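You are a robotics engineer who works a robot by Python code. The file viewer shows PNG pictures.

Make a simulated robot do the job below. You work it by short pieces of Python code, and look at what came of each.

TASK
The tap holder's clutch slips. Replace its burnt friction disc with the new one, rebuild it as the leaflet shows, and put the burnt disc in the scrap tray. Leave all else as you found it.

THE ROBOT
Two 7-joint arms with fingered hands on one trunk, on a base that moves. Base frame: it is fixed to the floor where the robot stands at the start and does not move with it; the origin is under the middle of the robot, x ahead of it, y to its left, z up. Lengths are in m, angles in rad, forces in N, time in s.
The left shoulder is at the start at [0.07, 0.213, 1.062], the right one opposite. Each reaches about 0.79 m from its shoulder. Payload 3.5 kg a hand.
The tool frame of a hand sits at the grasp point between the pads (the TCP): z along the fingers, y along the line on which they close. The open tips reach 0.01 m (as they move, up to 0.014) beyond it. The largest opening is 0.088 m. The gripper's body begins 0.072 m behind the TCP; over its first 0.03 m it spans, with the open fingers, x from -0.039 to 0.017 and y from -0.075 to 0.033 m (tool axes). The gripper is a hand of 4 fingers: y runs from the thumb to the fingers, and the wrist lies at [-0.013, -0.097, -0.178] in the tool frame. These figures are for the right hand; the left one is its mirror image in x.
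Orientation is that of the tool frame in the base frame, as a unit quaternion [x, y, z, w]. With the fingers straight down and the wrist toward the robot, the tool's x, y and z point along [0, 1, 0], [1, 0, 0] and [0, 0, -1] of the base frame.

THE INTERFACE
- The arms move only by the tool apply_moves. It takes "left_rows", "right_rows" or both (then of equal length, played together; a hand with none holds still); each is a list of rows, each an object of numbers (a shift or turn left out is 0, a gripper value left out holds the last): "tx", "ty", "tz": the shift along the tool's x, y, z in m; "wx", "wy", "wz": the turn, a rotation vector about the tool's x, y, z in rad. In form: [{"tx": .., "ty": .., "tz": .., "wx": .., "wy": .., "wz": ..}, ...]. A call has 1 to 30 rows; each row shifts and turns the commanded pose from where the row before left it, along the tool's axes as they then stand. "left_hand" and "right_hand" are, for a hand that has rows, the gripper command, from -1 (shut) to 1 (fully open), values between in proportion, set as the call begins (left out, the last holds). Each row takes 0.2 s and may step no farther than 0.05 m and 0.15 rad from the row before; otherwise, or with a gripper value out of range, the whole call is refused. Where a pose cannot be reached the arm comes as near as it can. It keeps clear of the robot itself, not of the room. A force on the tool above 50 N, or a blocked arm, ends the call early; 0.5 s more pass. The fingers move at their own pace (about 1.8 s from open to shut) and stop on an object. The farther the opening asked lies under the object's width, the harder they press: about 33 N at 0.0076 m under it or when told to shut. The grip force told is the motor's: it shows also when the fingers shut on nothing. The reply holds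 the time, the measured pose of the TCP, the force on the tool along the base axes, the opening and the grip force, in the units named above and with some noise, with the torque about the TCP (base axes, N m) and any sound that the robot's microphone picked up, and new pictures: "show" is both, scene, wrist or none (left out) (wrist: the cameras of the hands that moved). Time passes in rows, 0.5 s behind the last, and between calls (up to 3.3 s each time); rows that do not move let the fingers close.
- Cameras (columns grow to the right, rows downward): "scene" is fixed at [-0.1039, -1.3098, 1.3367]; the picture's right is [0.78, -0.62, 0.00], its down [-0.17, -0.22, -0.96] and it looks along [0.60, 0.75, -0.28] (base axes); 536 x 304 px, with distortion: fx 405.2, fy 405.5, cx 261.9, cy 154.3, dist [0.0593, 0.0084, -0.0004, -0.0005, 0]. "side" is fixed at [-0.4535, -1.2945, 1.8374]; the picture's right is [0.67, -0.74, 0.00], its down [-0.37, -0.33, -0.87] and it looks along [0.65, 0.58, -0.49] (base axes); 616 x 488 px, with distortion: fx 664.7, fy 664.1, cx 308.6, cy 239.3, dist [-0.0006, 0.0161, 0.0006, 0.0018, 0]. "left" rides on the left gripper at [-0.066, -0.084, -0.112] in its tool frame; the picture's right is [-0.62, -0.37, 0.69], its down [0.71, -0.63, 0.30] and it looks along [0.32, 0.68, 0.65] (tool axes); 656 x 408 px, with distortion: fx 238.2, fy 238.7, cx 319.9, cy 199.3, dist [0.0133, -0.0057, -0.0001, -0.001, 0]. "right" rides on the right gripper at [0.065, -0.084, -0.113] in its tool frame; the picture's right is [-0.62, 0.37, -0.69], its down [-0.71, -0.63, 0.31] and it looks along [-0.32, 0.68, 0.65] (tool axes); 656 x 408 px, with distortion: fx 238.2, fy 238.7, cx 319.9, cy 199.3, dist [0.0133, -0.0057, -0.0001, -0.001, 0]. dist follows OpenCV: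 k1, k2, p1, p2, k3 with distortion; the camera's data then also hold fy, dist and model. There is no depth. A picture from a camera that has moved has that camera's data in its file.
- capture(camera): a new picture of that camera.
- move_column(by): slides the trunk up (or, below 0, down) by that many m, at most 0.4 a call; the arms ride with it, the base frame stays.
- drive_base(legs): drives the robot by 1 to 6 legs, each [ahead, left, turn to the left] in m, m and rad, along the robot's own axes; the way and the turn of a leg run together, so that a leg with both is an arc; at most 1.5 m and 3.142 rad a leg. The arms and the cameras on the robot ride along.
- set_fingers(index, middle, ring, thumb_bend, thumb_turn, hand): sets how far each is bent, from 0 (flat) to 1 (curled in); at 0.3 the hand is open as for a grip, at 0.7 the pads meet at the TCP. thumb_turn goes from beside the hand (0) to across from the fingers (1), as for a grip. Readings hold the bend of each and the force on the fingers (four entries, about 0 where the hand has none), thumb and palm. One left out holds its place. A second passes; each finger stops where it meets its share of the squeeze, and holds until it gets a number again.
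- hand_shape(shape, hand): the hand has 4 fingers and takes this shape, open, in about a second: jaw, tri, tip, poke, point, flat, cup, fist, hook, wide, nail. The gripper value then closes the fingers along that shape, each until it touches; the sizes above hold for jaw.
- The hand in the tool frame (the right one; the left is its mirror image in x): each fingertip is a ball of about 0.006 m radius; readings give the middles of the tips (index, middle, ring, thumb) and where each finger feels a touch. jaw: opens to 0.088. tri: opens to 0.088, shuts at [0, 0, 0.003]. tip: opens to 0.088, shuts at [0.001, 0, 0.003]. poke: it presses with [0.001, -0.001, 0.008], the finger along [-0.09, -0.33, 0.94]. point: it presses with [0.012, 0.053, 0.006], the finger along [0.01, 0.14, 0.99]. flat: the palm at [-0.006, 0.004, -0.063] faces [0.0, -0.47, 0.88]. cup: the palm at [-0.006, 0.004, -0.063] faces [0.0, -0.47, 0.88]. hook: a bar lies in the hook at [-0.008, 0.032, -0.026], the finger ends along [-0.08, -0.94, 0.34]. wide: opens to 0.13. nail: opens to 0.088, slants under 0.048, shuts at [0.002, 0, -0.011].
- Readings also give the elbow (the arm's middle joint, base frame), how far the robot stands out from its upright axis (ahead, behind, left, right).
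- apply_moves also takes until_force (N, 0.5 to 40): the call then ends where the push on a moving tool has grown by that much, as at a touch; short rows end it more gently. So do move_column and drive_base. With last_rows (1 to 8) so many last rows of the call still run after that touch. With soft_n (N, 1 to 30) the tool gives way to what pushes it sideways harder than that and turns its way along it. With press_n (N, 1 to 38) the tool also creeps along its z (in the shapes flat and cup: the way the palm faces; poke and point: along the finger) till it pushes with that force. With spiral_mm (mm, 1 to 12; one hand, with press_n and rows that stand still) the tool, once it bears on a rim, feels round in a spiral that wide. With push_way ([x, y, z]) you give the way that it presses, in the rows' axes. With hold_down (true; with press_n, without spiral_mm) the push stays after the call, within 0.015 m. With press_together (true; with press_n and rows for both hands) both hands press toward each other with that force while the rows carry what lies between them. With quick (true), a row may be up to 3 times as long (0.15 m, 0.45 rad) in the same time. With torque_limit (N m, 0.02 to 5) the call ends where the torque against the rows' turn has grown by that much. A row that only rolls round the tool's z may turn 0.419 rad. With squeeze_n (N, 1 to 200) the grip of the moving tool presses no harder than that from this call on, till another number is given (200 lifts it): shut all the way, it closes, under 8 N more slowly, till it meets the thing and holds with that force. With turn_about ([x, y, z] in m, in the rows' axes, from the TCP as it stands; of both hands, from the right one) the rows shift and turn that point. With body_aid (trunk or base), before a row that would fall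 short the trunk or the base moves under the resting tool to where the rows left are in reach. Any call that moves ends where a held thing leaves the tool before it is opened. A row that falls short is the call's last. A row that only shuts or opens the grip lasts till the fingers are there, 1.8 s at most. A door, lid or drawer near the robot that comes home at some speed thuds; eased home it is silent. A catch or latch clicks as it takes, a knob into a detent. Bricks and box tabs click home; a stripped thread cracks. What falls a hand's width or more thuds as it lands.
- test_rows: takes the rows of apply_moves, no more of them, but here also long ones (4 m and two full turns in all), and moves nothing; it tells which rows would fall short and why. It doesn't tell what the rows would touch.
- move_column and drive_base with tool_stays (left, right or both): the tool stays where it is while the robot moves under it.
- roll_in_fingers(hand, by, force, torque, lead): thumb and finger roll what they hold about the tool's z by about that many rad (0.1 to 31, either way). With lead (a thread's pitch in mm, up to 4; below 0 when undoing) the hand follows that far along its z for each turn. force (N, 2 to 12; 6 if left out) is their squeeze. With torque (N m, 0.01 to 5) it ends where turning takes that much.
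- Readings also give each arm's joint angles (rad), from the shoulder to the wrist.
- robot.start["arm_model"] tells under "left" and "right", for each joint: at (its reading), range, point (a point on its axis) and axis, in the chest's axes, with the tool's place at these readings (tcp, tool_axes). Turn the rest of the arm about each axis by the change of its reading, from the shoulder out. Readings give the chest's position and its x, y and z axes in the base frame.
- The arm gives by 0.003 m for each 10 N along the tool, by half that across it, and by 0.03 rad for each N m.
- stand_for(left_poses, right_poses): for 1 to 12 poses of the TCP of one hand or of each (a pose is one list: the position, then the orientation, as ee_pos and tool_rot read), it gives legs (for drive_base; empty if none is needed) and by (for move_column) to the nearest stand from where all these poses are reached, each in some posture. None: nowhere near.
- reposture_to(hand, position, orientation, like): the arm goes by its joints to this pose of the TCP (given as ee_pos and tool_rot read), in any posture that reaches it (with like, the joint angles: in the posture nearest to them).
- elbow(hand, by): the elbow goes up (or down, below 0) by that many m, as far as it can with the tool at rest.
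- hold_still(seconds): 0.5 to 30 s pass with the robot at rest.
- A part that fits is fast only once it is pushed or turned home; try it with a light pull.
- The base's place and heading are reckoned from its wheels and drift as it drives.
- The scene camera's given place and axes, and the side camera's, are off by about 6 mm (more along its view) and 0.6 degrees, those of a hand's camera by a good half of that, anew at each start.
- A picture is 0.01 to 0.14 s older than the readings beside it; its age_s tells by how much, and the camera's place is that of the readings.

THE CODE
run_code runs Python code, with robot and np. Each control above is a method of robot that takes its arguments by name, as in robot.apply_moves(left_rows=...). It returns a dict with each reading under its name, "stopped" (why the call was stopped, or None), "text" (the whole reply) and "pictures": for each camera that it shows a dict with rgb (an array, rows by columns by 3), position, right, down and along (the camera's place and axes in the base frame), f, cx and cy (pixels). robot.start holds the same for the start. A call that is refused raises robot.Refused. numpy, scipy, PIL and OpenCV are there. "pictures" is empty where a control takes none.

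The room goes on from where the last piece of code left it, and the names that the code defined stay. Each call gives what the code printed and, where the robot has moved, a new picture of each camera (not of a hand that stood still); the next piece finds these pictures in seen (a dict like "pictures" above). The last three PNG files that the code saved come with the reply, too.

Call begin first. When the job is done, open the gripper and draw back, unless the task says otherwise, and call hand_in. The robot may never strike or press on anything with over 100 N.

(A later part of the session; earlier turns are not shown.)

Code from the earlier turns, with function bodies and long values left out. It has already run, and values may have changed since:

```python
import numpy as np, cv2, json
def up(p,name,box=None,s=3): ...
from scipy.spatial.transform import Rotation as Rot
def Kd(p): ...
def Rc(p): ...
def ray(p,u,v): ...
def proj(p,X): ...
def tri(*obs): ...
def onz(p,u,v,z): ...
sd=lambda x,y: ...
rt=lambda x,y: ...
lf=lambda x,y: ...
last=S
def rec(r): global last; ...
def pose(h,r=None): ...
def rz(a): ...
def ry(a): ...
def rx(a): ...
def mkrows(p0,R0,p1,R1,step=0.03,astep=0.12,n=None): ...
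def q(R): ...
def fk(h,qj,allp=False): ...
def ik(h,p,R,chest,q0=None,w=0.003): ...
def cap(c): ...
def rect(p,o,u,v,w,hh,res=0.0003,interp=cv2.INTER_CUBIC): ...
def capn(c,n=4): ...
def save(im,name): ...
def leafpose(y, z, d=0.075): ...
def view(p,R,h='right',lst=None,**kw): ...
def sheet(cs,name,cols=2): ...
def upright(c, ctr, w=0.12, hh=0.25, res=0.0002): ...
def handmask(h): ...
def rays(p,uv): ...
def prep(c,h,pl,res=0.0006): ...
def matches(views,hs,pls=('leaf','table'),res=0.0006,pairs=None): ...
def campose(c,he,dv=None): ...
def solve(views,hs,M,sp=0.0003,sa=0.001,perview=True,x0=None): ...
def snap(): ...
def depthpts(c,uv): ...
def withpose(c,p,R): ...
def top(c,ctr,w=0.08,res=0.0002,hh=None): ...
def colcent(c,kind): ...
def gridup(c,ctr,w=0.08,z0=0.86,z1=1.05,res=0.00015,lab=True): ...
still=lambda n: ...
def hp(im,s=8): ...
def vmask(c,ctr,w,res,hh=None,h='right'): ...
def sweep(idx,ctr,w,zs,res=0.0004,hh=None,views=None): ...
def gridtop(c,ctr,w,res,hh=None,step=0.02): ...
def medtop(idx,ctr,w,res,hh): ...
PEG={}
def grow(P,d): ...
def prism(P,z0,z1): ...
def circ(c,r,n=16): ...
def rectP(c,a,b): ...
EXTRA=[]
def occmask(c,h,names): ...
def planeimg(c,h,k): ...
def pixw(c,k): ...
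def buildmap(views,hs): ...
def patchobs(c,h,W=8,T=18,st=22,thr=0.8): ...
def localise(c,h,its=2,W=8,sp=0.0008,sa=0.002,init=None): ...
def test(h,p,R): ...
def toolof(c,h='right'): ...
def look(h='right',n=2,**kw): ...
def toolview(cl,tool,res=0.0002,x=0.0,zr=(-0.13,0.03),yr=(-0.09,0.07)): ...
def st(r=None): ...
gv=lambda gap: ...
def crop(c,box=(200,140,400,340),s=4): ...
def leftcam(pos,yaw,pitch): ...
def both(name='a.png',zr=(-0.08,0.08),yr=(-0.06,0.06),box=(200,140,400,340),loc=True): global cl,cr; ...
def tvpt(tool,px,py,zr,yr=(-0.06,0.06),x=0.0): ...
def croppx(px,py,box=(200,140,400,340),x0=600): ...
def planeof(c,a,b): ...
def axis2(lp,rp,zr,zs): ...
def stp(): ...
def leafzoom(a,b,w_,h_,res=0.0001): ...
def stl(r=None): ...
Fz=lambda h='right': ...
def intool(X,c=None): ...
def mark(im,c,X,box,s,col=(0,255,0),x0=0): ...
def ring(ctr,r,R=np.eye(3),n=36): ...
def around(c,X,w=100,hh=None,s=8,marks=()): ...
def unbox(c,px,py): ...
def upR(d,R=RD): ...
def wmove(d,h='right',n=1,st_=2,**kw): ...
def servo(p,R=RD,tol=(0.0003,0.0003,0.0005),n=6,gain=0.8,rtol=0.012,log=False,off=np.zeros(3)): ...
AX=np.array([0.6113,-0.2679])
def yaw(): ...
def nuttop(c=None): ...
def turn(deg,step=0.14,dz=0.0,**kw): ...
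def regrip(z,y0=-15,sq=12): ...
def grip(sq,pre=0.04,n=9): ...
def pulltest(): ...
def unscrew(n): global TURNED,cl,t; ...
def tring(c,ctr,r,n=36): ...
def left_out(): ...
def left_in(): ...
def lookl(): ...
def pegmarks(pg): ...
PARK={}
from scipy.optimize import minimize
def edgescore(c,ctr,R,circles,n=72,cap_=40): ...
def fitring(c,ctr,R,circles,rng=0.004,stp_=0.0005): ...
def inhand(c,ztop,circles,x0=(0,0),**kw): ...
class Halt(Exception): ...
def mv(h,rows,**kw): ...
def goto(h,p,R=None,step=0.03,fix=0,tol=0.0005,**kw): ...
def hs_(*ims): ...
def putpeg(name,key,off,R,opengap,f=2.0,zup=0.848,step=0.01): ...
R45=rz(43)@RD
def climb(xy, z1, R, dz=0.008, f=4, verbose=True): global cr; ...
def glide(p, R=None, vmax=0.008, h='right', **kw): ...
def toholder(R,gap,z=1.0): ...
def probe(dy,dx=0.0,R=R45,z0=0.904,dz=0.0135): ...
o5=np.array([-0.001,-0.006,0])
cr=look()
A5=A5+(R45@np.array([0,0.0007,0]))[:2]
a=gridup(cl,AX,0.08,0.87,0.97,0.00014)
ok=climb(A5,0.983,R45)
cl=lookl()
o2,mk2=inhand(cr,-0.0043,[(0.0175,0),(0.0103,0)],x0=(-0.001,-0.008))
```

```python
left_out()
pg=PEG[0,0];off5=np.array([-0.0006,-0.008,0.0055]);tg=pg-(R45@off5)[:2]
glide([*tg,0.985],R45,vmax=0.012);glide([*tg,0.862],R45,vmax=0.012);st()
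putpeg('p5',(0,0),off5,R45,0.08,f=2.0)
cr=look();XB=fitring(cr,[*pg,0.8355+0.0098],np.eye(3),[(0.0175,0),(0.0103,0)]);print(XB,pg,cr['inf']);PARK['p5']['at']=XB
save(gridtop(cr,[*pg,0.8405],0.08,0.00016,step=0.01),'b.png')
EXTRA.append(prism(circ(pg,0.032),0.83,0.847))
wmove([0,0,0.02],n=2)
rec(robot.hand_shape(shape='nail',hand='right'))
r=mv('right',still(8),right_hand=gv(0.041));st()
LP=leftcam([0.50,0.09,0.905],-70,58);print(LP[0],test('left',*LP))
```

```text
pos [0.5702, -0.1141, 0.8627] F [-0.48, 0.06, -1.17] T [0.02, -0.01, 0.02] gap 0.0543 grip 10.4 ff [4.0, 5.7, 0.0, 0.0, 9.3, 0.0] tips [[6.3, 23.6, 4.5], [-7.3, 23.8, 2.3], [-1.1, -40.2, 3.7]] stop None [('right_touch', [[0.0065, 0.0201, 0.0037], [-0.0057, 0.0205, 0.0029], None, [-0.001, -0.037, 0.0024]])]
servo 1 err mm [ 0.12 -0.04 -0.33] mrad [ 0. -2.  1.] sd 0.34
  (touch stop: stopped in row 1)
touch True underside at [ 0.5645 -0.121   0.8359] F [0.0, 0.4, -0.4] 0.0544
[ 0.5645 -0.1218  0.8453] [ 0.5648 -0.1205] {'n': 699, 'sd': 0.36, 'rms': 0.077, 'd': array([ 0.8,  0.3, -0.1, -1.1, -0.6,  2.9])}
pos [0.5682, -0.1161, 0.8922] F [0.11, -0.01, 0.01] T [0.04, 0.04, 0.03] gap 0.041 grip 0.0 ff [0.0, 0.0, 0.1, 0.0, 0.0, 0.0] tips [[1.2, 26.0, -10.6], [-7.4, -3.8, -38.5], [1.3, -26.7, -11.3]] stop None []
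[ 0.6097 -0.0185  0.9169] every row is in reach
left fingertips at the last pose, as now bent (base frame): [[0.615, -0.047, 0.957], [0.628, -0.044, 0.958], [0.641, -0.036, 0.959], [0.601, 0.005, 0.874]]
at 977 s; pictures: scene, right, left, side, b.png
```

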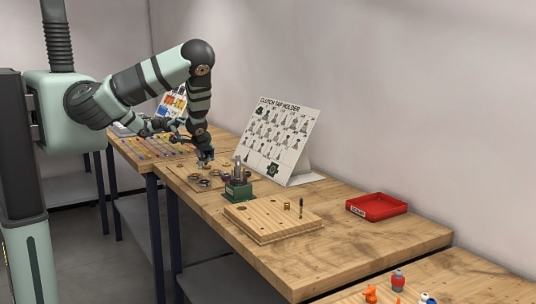

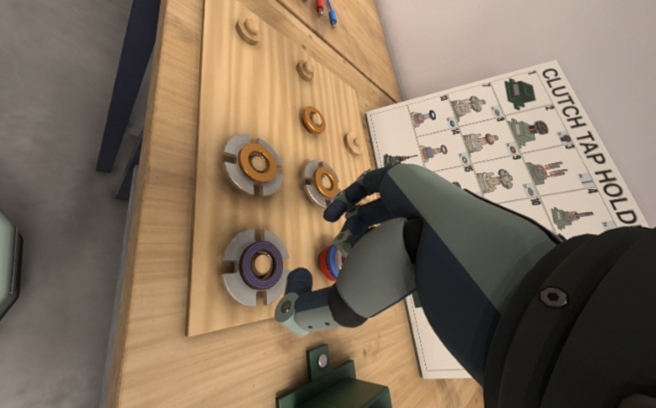

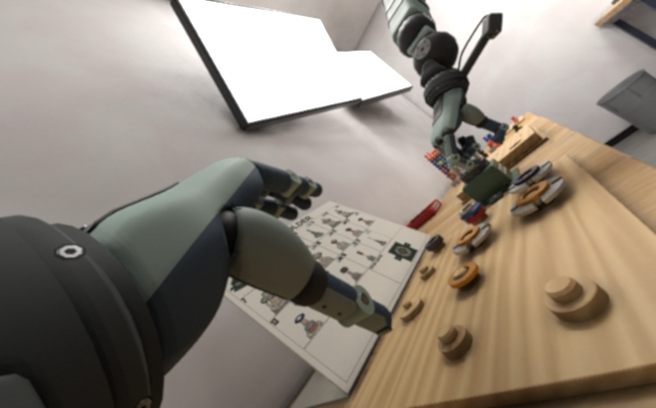

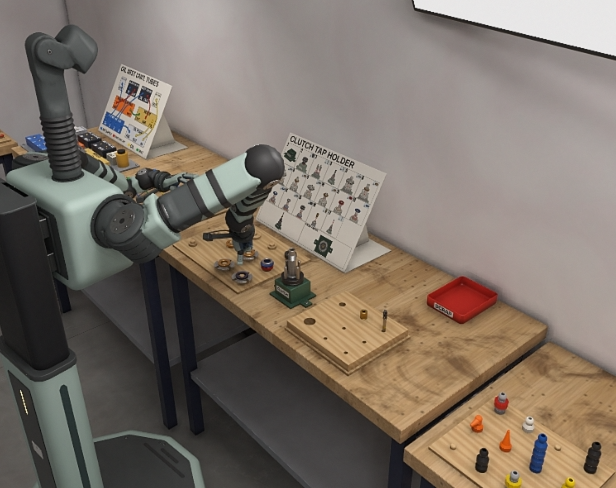

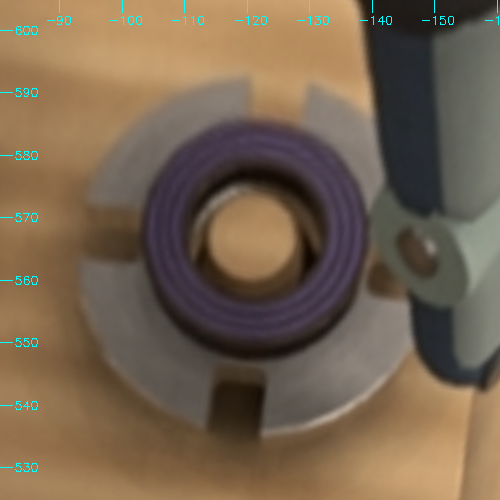

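```python
on=np.array([0.0007,-0.0003,0]);tg=XB[:2]-(R45@on)[:2]
goto('right',[*tg,0.85],R45,until_force=2);cr=servo([*tg,0.843],R45,tol=(0.0004,0.0004,0.001),gain=0.6)
XB=fitring(cr,XB,np.eye(3),[(0.0175,0),(0.0103,0)],rng=0.002);print(XB,intool(XB)*1e3)
r=wmove([0,0,-0.009],n=10,st_=3,until_force=2.0);st()
r=mv('right',still(3),press_n=3);st();cr=look();print(cr['tool'][0]);a=around(cr,XB,120,s=5)
r=mv('right',still(10),right_hand=-1,squeeze_n=5,press_n=3);st()
r=wmove([0,0,0.006],n=2,st_=3);st()
r=mv('right',still(8));st()
cr=look();cl=lookl();print(cr['tool'][0])
save(hs_(a,around(cr,XB,120,s=5),gridup(cl,XB[:2],0.08,0.82,0.88,0.0002)),'a.png')
```

```text
servo 6 err mm [ 0.31 -0.07 -0.61] mrad [ 0. -2.  1.] sd 0.35
[ 0.5645 -0.1216  0.8453] [ 0.6422  0.0492 -1.6909]
  (touch stop: stopped in row 1)
pos [0.5636, -0.1228, 0.8375] F [0.0, -0.5, 0.7] T [0.02, 0.03, -0.01] gap 0.0418 grip 0.1 ff [0.5, 0.0, 0.0, 0.1, 0.0, 0.0] tips [[0.9, 27.0, -10.7], [-7.4, -3.8, -38.5], [1.3, -26.7, -11.3]] stop stopped in row 11 (right hand): the force on the tool changed by as much as was asked; the commanded pose now lies on the row's line, as far along as the tool got [('right_touch', [[0.003, 0.0255, -0.0044], None, None, None])]
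pos [0.565, -0.1219, 0.8364] F [0.19, 0.12, 2.02] T [0.04, -0.03, -0.01] gap 0.0409 grip 0.0 ff [2.9, 0.0, 0.0, 0.0, 0.7, 0.0] tips [[0.5, 25.9, -11.3], [-7.4, -3.8, -38.5], [1.3, -26.7, -11.3]] stop None [('right_touch', [[0.0025, 0.0239, -0.0041], None, None, [-0.0018, -0.0232, -0.0048]])]
[ 0.565  -0.1217  0.8365]
pos [0.5641, -0.1224, 0.8358] F [-0.02, -0.11, 2.96] T [0.01, -0.01, 0.0] gap 0.0306 grip 4.6 ff [4.6, 0.0, 0.1, 0.0, 5.2, 0.0] tips [[1.1, 19.4, -11.1], [-7.0, -2.1, -48.1], [0.6, -22.3, -10.7]] stop None [('right_touch', [[0.0018, 0.0172, -0.01], None, None, [0.0, -0.0185, -0.0081]])]
pos [0.5631, -0.1223, 0.8404] F [0.04, -0.18, 0.22] T [0.0, -0.02, -0.01] gap 0.0276 grip 5.1 ff [4.3, 0.1, 0.0, 0.0, 4.3, 0.0] tips [[2.3, 20.0, -9.3], [-7.0, -2.1, -48.1], [0.6, -22.3, -10.7]] stop None [('right_touch', [[0.0039, 0.017, -0.0033], None, None, [-0.001, -0.0179, -0.0054]])]
pos [0.5631, -0.1223, 0.8404] F [-0.09, -0.19, 0.26] T [0.01, 0.01, -0.01] gap 0.0276 grip 5.2 ff [4.4, 0.0, 0.0, 0.0, 4.4, 0.0] tips [[2.3, 20.0, -9.3], [-7.0, -2.1, -48.1], [0.6, -22.3, -10.7]] stop None [('right_touch', [[0.0031, 0.0167, -0.0045], None, None, [-0.0014, -0.0179, -0.0068]])]
[ 0.5643 -0.1226  0.8405]
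at 992 s; pictures: scene, right, side, a.png
```

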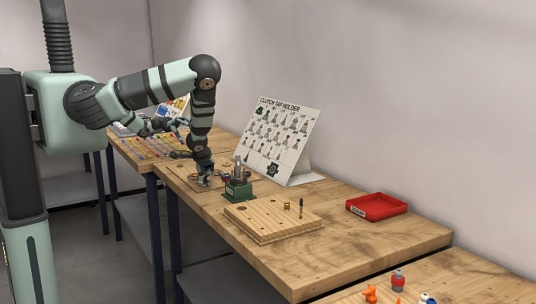

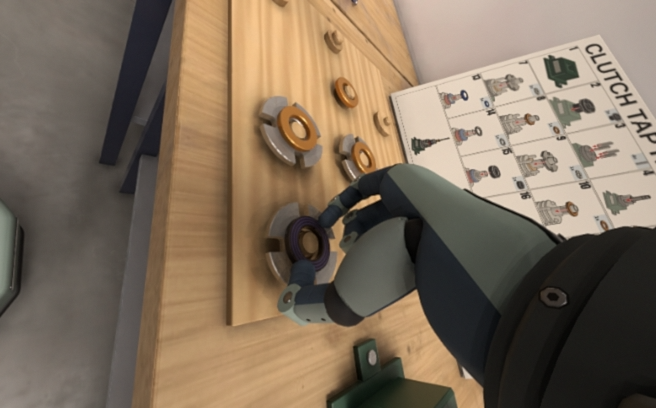

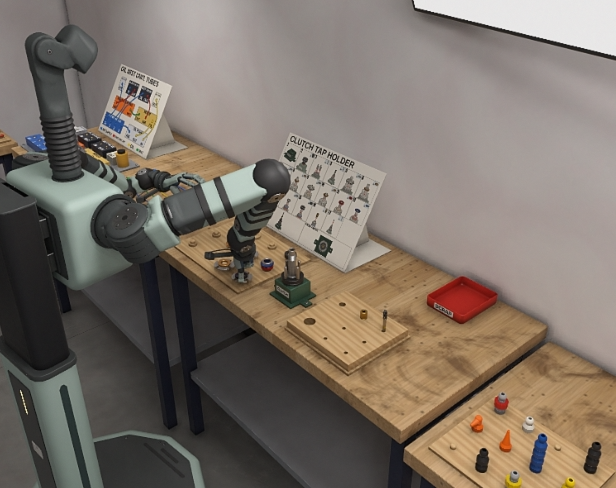

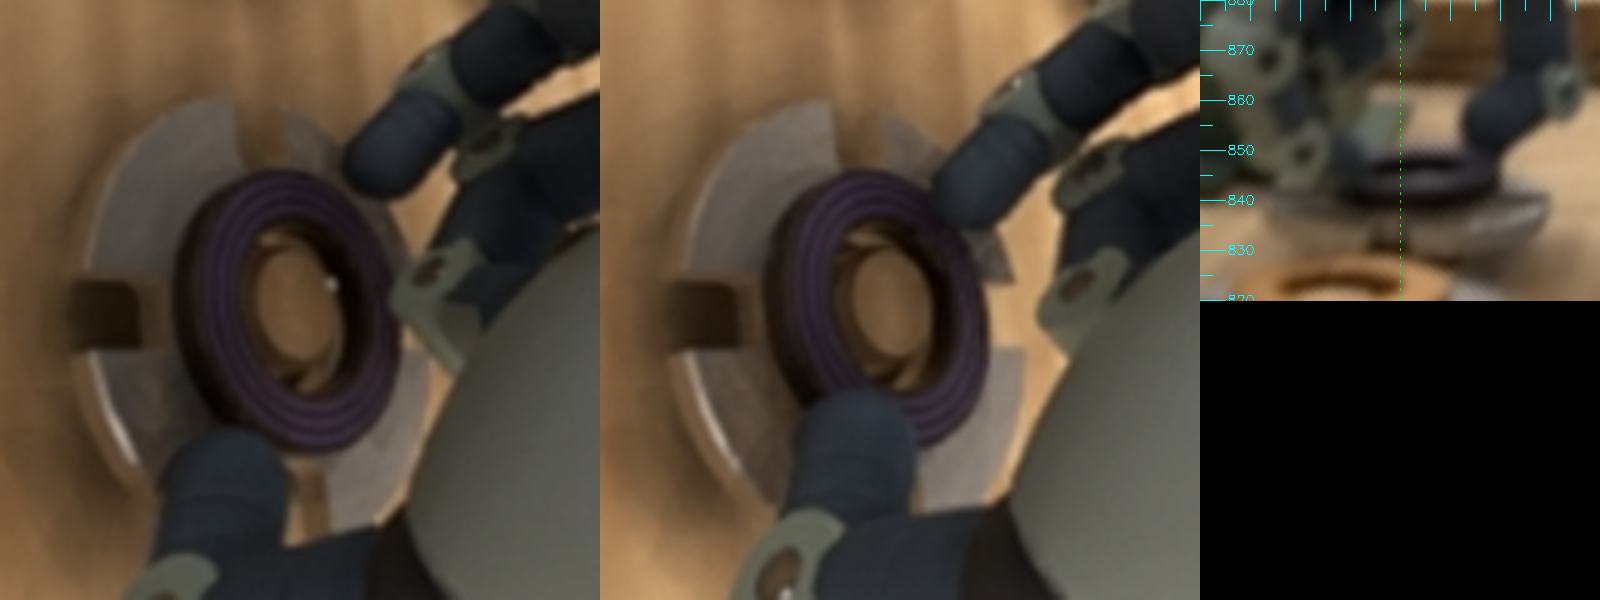

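```python
r=wmove([0,0,0.006],n=3,st_=3);st()
r=mv('right',still(12));st()
cr=look();cl=lookl();print(cr['tool'][0])
def fit5(c,ctr,R,circles):
    f=lambda x:-edgescore(c,ctr+R@x[:3]*1e-3,R@Rot.from_rotvec([x[3]*0.02,x[4]*0.02,0]).as_matrix(),circles,96)
    s=minimize(f,np.zeros(5),method='Nelder-Mead',options=dict(xatol=0.03,fatol=1e-4,maxfev=900,initial_simplex=np.vstack([np.zeros(5),np.eye(5)*0.6])))
    return ctr+R@s.x[:3]*1e-3,R@Rot.from_rotvec([s.x[3]*0.02,s.x[4]*0.02,0]).as_matrix(),-s.fun
ob,mk=inhand(cr,-0.006,[(0.0175,0),(0.0103,0)]);print(ob*1e3)
save(hs_(around(cr,cr['tool'][0],100,s=6,marks=mk),gridup(cl,XB[:2],0.08,0.82,0.88,0.0001)),'a.png')
```

```text
pos [0.5645, -0.1207, 0.8472] F [-0.05, 0.13, -0.35] T [-0.01, -0.01, -0.01] gap 0.0283 grip 3.2 ff [4.0, 0.0, 0.0, 0.0, 4.0, 0.0] tips [[2.3, 20.0, -9.3], [-6.7, -2.8, -46.3], [0.6, -22.3, -10.7]] stop None [('right_touch', [[0.0043, 0.0175, -0.0039], None, None, [-0.0014, -0.0181, -0.0069]])]
pos [0.5645, -0.1208, 0.8472] F [0.01, -0.09, -0.41] T [0.03, -0.03, 0.02] gap 0.0283 grip 3.2 ff [4.0, 0.0, 0.0, 0.2, 4.1, 0.1] tips [[2.3, 20.0, -9.3], [-7.5, -2.9, -45.1], [0.6, -22.3, -10.7]] stop None [('right_touch', [[0.0043, 0.0174, -0.0044], None, None, [-0.0017, -0.0171, -0.0057]])]
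[ 0.565  -0.1215  0.847 ]
[ 2.2581 -0.7781 -6.    ]
at 996 s; pictures: scene, right, side, a.png
```

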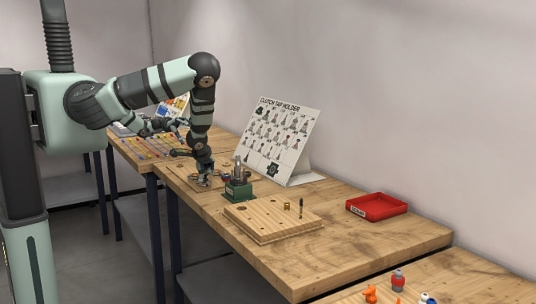

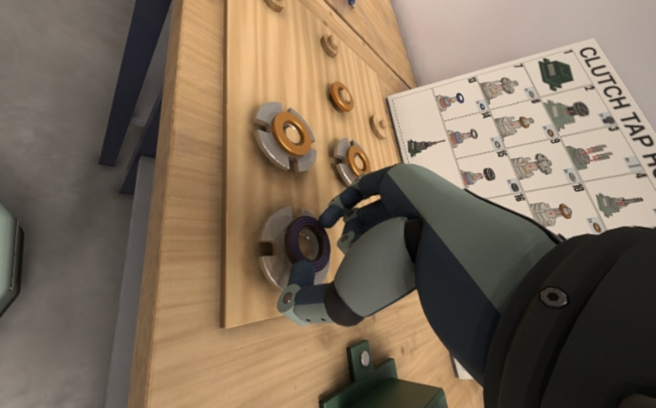

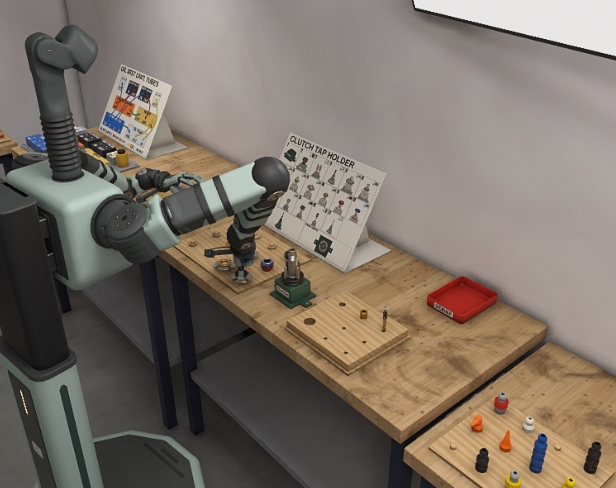

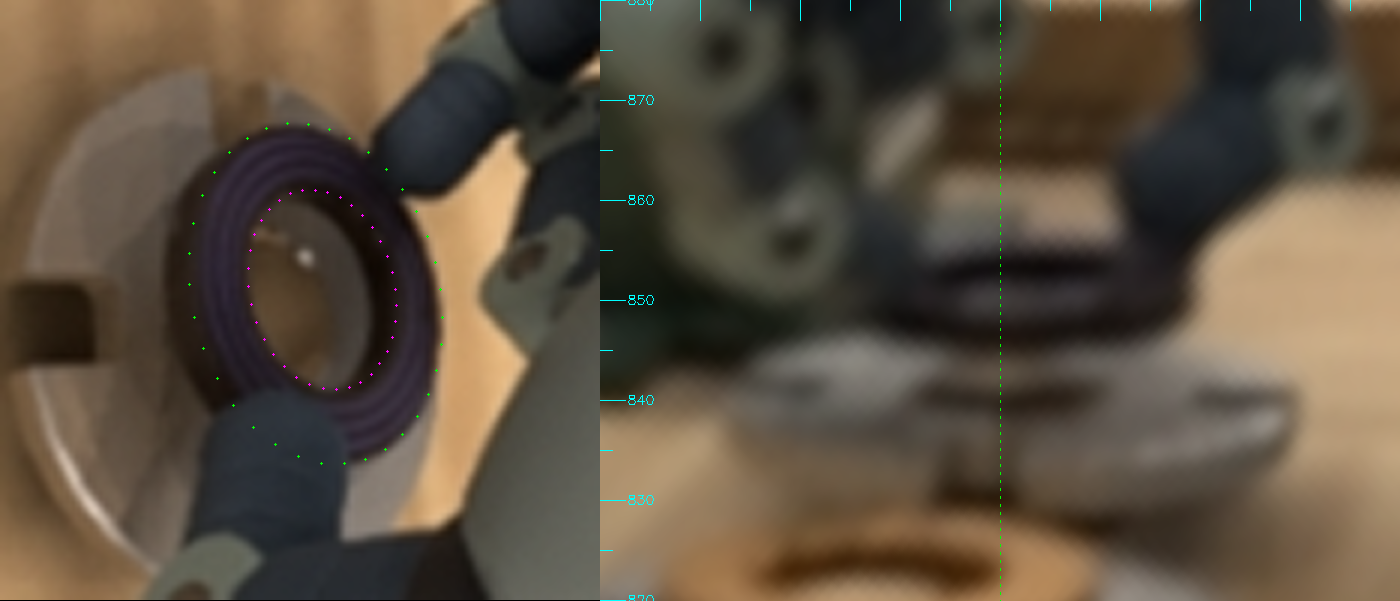

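```python
import inspect
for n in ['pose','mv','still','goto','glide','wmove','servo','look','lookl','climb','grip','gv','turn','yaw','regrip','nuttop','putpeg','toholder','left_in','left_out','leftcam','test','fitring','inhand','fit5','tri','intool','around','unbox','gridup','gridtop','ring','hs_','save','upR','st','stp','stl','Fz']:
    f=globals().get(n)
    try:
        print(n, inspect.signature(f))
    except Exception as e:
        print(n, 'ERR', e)
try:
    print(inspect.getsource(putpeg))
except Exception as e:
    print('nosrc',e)
print(pose('right'))
print(ob, PEG)
print(last.keys())
print(last['text'])
```

```text
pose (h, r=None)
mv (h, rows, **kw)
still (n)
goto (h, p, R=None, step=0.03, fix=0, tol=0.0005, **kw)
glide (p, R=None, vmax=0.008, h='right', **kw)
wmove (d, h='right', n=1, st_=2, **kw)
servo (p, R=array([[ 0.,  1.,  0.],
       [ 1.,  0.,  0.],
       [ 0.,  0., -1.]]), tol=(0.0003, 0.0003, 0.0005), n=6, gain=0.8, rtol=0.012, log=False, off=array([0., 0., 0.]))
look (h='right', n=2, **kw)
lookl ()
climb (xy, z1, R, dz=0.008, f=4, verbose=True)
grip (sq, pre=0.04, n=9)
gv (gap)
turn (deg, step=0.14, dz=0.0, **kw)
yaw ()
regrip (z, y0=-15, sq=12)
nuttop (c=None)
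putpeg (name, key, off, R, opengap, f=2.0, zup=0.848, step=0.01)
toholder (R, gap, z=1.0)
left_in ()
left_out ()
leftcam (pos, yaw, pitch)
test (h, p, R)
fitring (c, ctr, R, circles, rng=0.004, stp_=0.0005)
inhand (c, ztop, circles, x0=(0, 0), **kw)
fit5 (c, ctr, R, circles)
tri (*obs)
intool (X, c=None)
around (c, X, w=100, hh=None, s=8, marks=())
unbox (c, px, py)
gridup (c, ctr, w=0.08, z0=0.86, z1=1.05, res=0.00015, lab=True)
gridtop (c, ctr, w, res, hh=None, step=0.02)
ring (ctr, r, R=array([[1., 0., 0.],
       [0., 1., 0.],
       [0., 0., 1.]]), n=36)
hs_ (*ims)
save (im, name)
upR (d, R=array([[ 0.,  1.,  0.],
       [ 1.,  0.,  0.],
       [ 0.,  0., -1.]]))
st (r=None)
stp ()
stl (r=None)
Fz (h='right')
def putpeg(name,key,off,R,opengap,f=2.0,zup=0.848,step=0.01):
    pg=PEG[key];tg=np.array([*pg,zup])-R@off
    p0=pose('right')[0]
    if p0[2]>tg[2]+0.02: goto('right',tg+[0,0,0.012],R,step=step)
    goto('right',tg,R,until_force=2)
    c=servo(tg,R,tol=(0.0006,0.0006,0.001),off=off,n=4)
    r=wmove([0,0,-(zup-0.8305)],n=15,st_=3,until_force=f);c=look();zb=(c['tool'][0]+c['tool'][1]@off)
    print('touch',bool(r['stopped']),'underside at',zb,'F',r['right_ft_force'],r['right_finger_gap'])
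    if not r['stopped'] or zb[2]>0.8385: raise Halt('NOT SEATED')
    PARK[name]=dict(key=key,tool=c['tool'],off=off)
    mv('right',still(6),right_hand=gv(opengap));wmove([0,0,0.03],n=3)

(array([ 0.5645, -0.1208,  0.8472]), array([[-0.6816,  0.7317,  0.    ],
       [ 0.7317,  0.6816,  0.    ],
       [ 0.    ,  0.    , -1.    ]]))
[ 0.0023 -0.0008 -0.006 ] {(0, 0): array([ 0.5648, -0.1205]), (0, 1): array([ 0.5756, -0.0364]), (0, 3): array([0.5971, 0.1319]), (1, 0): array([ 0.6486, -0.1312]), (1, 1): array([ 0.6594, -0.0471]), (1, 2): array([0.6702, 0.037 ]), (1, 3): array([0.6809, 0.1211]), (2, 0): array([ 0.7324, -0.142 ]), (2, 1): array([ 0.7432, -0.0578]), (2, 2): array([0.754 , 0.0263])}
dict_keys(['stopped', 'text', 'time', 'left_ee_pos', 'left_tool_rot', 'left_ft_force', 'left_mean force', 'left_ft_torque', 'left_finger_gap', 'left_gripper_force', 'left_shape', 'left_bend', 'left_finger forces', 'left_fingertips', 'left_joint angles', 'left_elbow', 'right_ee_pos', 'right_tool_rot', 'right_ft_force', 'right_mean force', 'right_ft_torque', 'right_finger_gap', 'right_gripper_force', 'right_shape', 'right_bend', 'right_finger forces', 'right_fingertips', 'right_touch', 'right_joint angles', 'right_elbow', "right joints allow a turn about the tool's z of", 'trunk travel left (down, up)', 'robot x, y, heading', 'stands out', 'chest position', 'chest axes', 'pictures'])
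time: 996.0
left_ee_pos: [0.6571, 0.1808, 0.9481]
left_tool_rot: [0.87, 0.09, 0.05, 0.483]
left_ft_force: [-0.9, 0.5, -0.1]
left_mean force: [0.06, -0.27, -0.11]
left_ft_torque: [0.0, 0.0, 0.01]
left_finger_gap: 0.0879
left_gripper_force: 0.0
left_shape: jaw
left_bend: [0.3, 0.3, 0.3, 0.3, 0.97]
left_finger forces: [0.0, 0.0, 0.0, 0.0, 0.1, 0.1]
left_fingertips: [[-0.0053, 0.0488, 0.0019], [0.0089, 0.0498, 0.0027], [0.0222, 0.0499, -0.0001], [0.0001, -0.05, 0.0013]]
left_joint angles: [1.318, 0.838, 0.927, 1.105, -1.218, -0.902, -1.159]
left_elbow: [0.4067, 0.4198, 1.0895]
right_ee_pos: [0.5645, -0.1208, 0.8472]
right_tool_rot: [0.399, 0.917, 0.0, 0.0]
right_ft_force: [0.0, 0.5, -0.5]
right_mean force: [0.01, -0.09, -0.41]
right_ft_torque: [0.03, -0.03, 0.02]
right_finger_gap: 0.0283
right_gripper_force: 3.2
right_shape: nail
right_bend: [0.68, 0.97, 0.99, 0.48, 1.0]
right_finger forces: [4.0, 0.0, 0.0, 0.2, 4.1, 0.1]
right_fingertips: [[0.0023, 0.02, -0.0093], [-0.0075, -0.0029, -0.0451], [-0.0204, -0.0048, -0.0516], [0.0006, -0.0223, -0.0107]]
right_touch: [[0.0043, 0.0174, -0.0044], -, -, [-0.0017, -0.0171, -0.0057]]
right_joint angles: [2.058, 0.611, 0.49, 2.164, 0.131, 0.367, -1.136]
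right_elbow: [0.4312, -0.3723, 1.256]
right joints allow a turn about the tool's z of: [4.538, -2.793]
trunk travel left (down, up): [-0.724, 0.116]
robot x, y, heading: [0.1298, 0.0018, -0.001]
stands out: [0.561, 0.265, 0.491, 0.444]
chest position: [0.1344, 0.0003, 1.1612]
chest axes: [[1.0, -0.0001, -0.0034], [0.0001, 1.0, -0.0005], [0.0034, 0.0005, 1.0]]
at 996 s; pictures: none, as the robot has not moved
```

```python
p0=pose('right')[0]
glide([p0[0],p0[1],0.866],R45,vmax=0.004);stp()
tg=np.array([*PEG[(2,1)],0.866])-R45@(ob*[1,1,0])
glide(tg,R45,vmax=0.012);stp()
cr=look();print(cr['tool'][0],cr['inf'])
o,mk=inhand(cr,-0.006,[(0.0175,0),(0.01025,0)],x0=ob[:2]);print(o)
save(around(cr,cr['tool'][0],160,140,5,mk),'a.png')
```

```text
[0.5629, -0.1217, 0.865] [-0.06, 0.1, -0.55] 0.0283 [3.9, 0.0, 0.1, 0.0, 4.0, 0.1] None []
[0.7461, -0.059, 0.8675] [-0.07, 0.32, -0.21] 0.0283 [3.8, 0.0, 0.0, 0.0, 3.9, 0.0] None []
[ 0.7469 -0.0584  0.8671] {'n': 463, 'sd': 0.18, 'rms': 0.051, 'd': array([-0. ,  0.4,  0.4, -0.7,  0.3,  0.5])}
[ 0.0028 -0.0015 -0.006 ]
at 1003 s; pictures: scene, right, side, a.png
```

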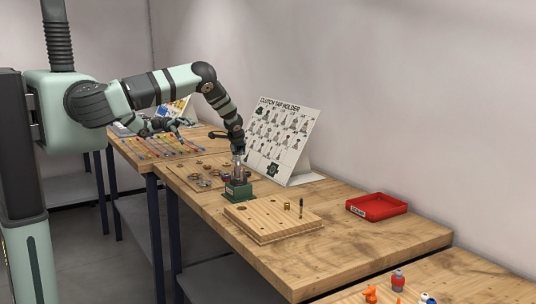

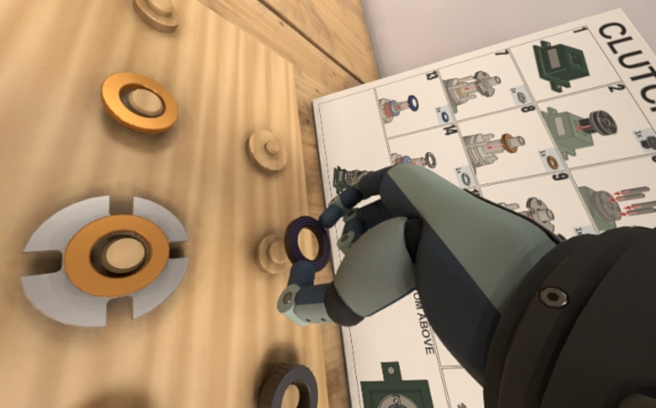

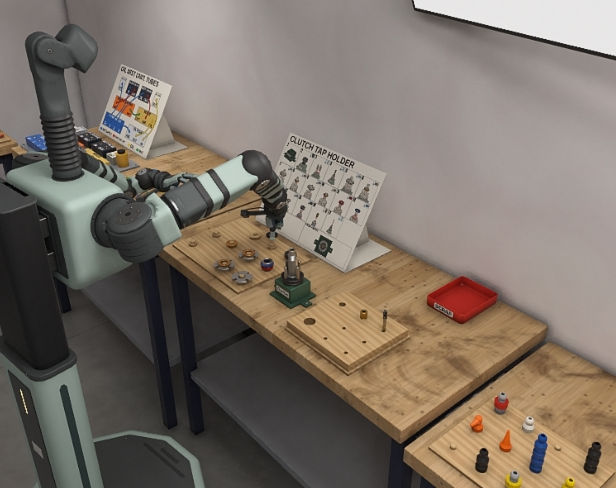

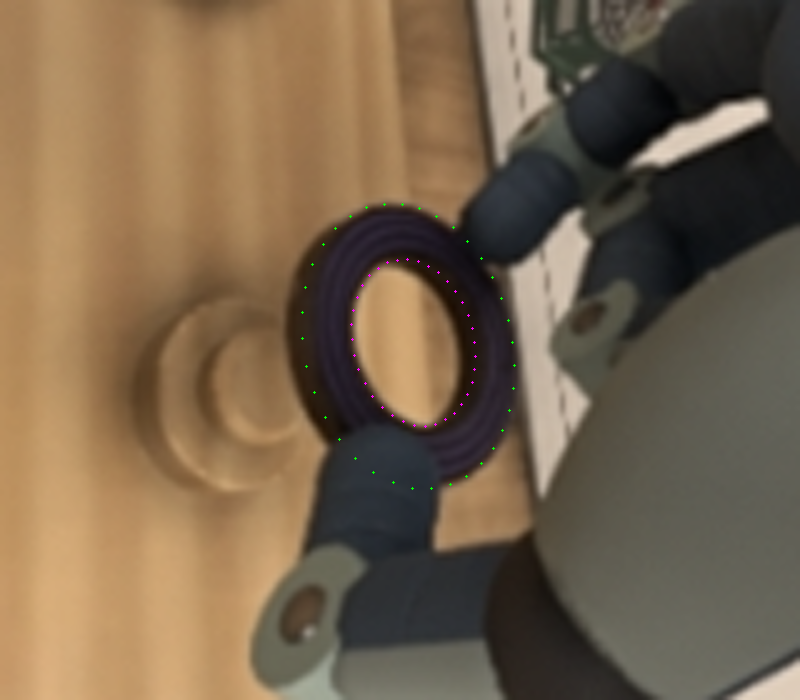

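```python
ob2=np.array([0.0026,-0.0012,-0.0013])
putpeg('burnt',(2,1),ob2,R45,0.046)
cr=look();save(around(cr,np.array([*PEG[(2,1)],0.84]),160,140,5,[ring([*PEG[(2,1)],0.8405],0.0175)]),'a.png');print(cr['tool'][0])
```

```text
servo 1 err mm [ 0.45  0.38 -0.41] mrad [-1. -1. -0.] sd 0.21
  (touch stop: stopped in row 1)
touch True underside at [ 0.7436 -0.0579  0.8356] F [-0.2, 1.2, 0.5] 0.0287
[ 0.7453 -0.0597  0.8651]
at 1012 s; pictures: scene, right, side, a.png
```

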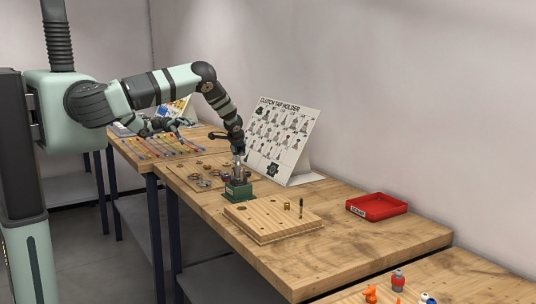

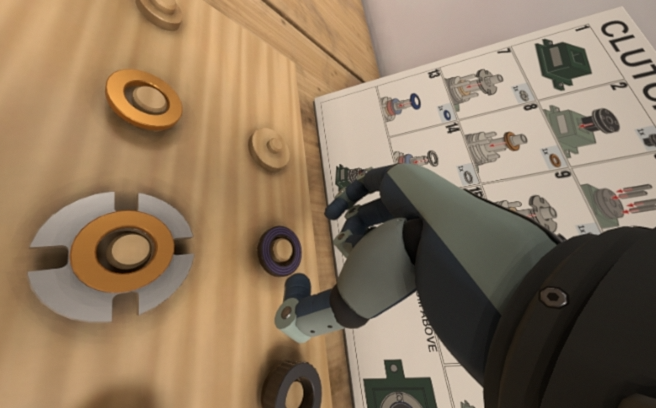

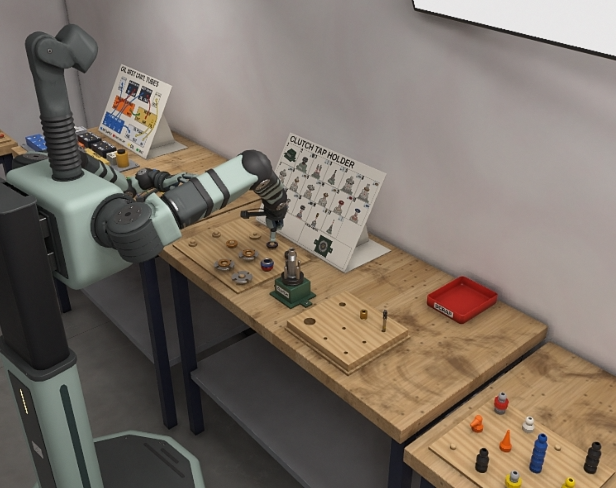

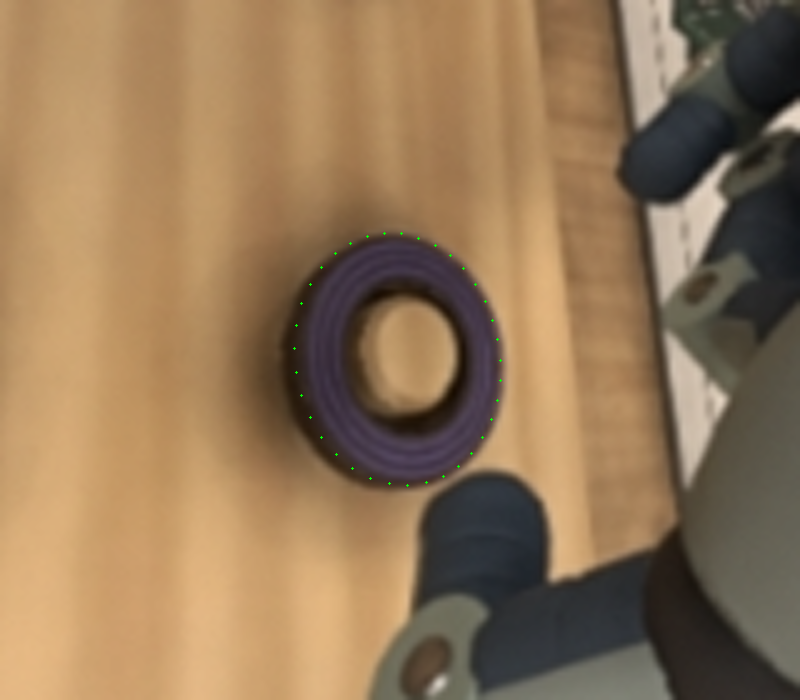

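```python
DISC=[(0.0175,0),(0.01025,0)]
cn=np.array([0.669,0.0377])
goto('right',[0.745,-0.058,0.875],R45,step=0.01)
goto('right',[*cn,0.872],R45,step=0.02)
cr=look();print(cr['tool'][0],cr['inf'])
Xn=fitring(cr,[*cn,0.8405],np.eye(3),DISC);print(Xn)
save(around(cr,Xn,160,140,5,[ring(Xn,0.0175),ring(Xn,0.01025)]),'a.png');st()
```

```text
[0.6691 0.0387 0.8714] {'n': 139, 'sd': 0.45, 'rms': 0.042, 'd': array([-1.1, -0.3, -0.1, -2.1, -0.6,  0.5])}
[0.6687 0.0377 0.8405]
pos [0.6686, 0.039, 0.8721] F [-0.36, -0.11, -0.28] T [0.01, 0.01, 0.0] gap 0.0443 grip 0.1 ff [0.0, 0.0, 0.0, 0.1, 0.1, 0.1] tips [[1.2, 28.0, -11.3], [-7.2, -3.0, -39.8], [0.1, -30.1, -11.0]] stop None []
at 1015 s; pictures: scene, right, side, a.png
```

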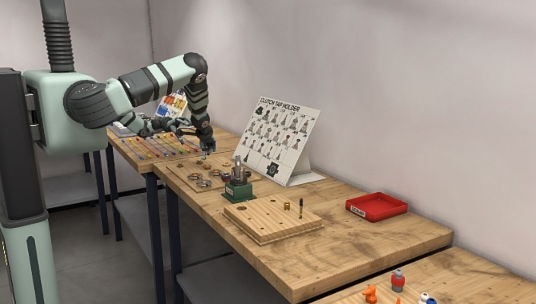

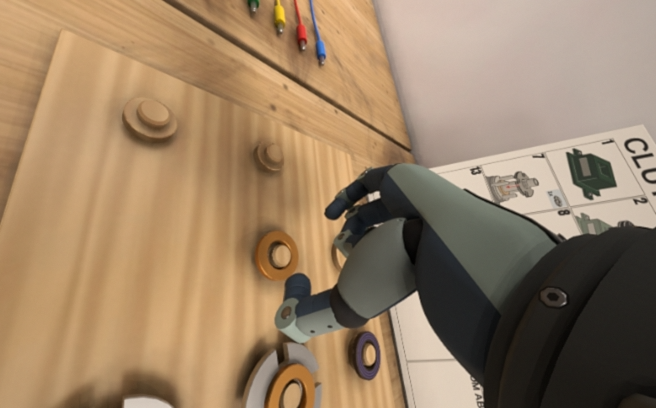

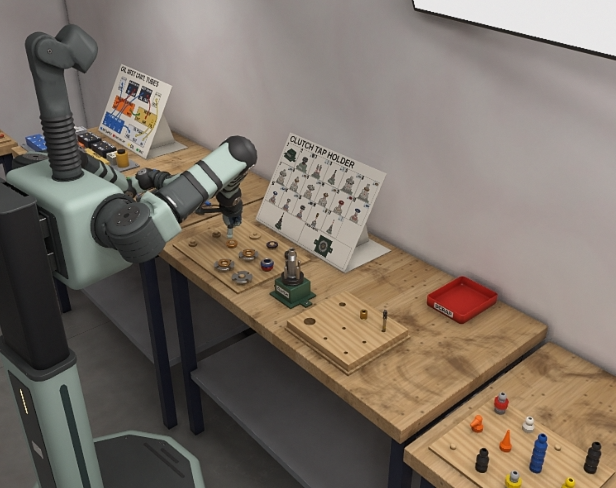

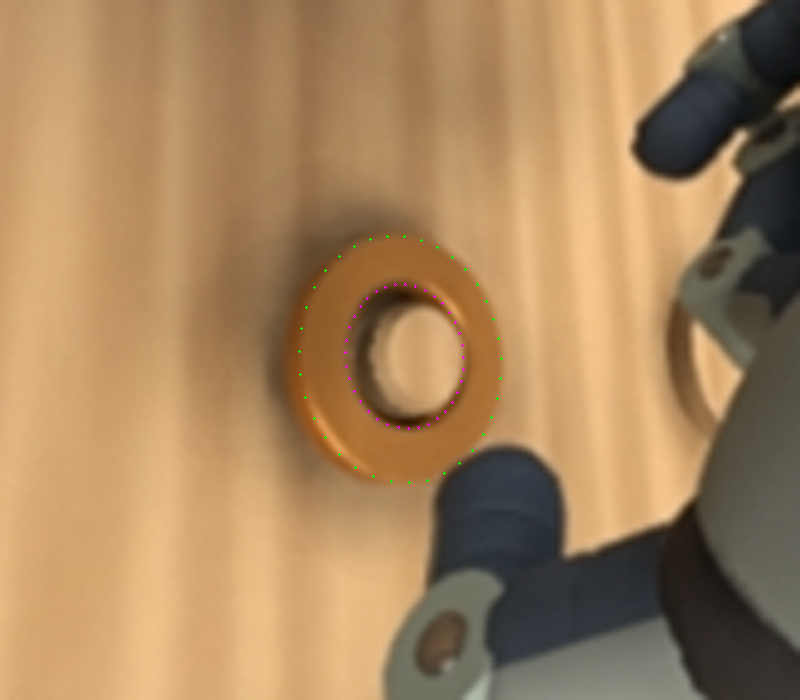

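```python
o0=np.array([0.0012,-0.0011,0])
tg=np.array([*Xn[:2],0.850])-R45@o0
goto('right',tg,R45,step=0.008,until_force=2)
c=servo(tg,R45,tol=(0.0005,0.0005,0.001),n=3)
ok=climb(tg[:2],0.8338,R45,dz=0.009,f=2)
print(ok,intool(Xn,cr))
mv('right',still(9),right_hand=-1,squeeze_n=5);st()
cr=look();o,mk=inhand(cr,intool(Xn,cr)[2],DISC,x0=o0[:2]);print(o)
im1=around(cr,cr['tool'][0],140,120,4,mk)
wmove([0,0,0.014],n=7,st_=3);st()
cr=look();o,mk=inhand(cr,o[2],DISC,x0=o[:2]);print(o,cr['tool'][0])
save(hs_(im1,around(cr,cr['tool'][0],140,120,4,mk)),'a.png')
```

```text
servo 3 err mm [-0.33 -0.18 -0.49] mrad [-2. -2.  1.] sd 0.5
   at [670.7  37.8 850.5] F [0.08, -0.17, 0.23] gap 0.0443
   at [669.8  38.4 840.6] F [0.02, -0.45, 0.08] gap 0.0443
   at [671.3  37.2 833. ] F [-0.03, 0.2, 0.28] gap 0.0443
True [ 0.0022 -0.0015 -0.0075]
pos [0.6714, 0.0381, 0.8344] F [0.08, -0.48, 1.41] T [0.01, 0.0, 0.04] gap 0.0278 grip 4.8 ff [5.9, 0.1, 0.1, 0.1, 6.5, 0.0] tips [[1.6, 19.7, -10.8], [-7.2, -2.9, -47.3], [2.2, -21.7, -11.3]] stop None [('right_touch', [[0.0001, 0.0165, -0.006], None, None, [0.0005, -0.0184, -0.0056]])]
[ 0.0029 -0.0016 -0.0063]
pos [0.6705, 0.0373, 0.8478] F [-0.23, 0.15, -0.36] T [0.01, 0.0, 0.0] gap 0.0265 grip 5.0 ff [4.6, 0.0, 0.0, 0.0, 4.6, 0.1] tips [[1.6, 19.7, -10.8], [-7.2, -2.9, -47.3], [1.1, -22.0, -10.8]] stop None [('right_touch', [[-0.0031, 0.0166, -0.0046], None, None, [-0.0013, -0.0182, -0.004]])]
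[ 0.0044 -0.0039 -0.0063] [0.6708 0.0374 0.8484]
at 1027 s; pictures: scene, right, side, a.png
```

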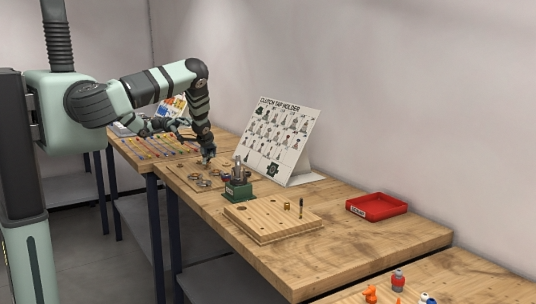

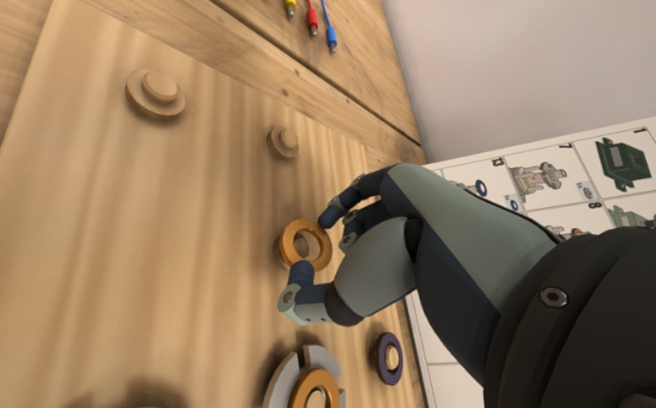

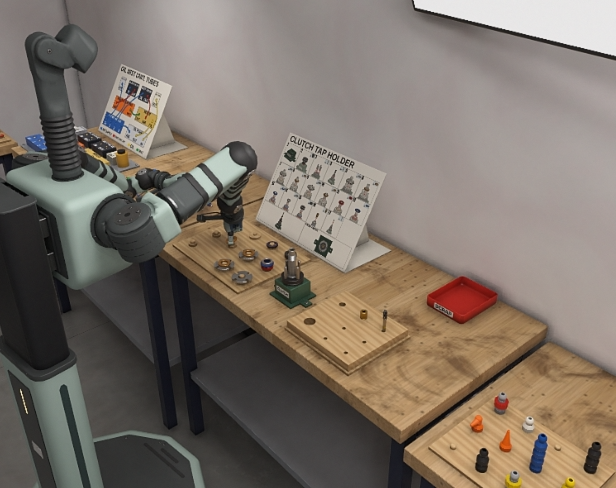

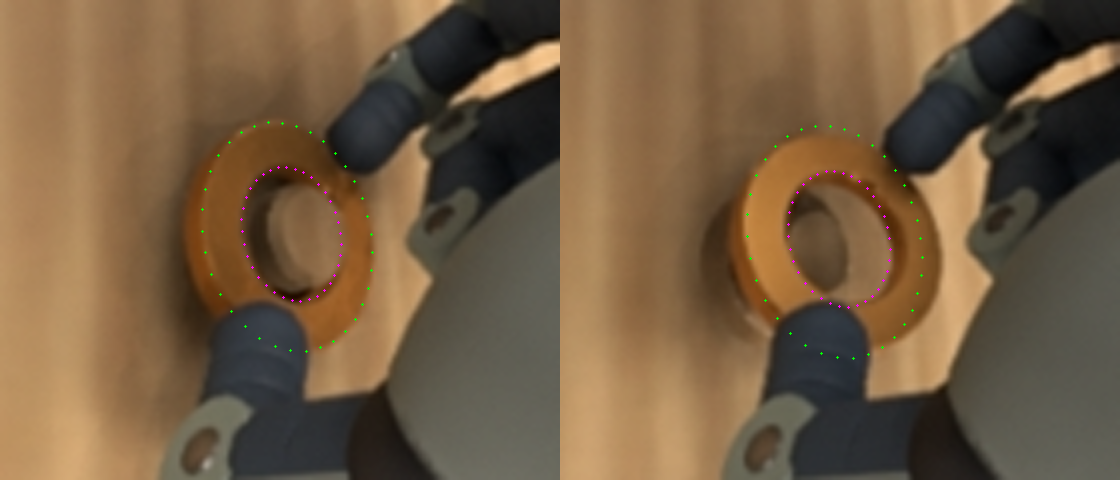

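```python
p,R=cr['tool']
best=None
for a in (-25,-12,12,25):
    X,Rf,s=fit5(cr,p+R@np.array([0.002,-0.0015,-0.006]),R@ry(a),DISC)
    print(a,intool(X),np.degrees(Rot.from_matrix(R.T@Rf).as_rotvec()),s)
    if best is None or s>best[2]: best=(X,Rf,s)
X,Rf,s=best
im1=around(cr,p,140,120,4,[ring(X,0.0175,Rf),ring(X,0.01025,Rf)])
print(X,PEG[(1,2)])
e=np.array([0.6695,0.0375])-X[:2];print(e)
r=wmove([*np.clip(e,-0.0015,0.0015),-0.006],n=4,st_=0,until_force=2)
if not r['stopped']: r=wmove([0,0,-0.008],n=8,st_=3,until_force=1.5)
st();cr=look();print(cr['tool'][0])
save(hs_(im1,around(cr,cr['tool'][0],140,120,4,[ring([*Xn[:2],0.8405],0.0175)])),'a.png')
```

```text
-25 [ 0.0027 -0.0015 -0.0045] [  1.2546 -17.167    0.2781] 8.970954138420879
-12 [ 0.0022 -0.001  -0.0037] [  0.7983 -16.603    0.0839] 8.963973403612073
12 [-0.0025  0.0019 -0.    ] [-0.6815 13.4301  0.0716] 6.459254912575533
25 [ 0.0026 -0.0019 -0.0039] [-6.2311 28.6091  1.3814] 6.034579573386679
[0.6679 0.0383 0.8529] [0.6702 0.037 ]
[ 0.0016 -0.0008]
  (touch stop: stopped in row 9)
pos [0.6718, 0.0356, 0.8374] F [0.1, -0.1, 1.2] T [0.03, -0.02, -0.02] gap 0.0265 grip 5.4 ff [5.5, 0.0, 0.0, 0.0, 5.3, 0.0] tips [[1.6, 19.7, -10.8], [-7.2, -2.9, -47.3], [1.1, -22.0, -10.8]] stop stopped in row 9 (right hand): the force on the tool changed by as much as was asked; the commanded pose now lies on the row's line, as far along as the tool got [('right_touch', [[-0.0005, 0.0155, -0.0049], None, None, [-0.0031, -0.0185, -0.0043]])]
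[0.6726 0.0362 0.8356]
at 1030 s; pictures: scene, right, side, a.png
```

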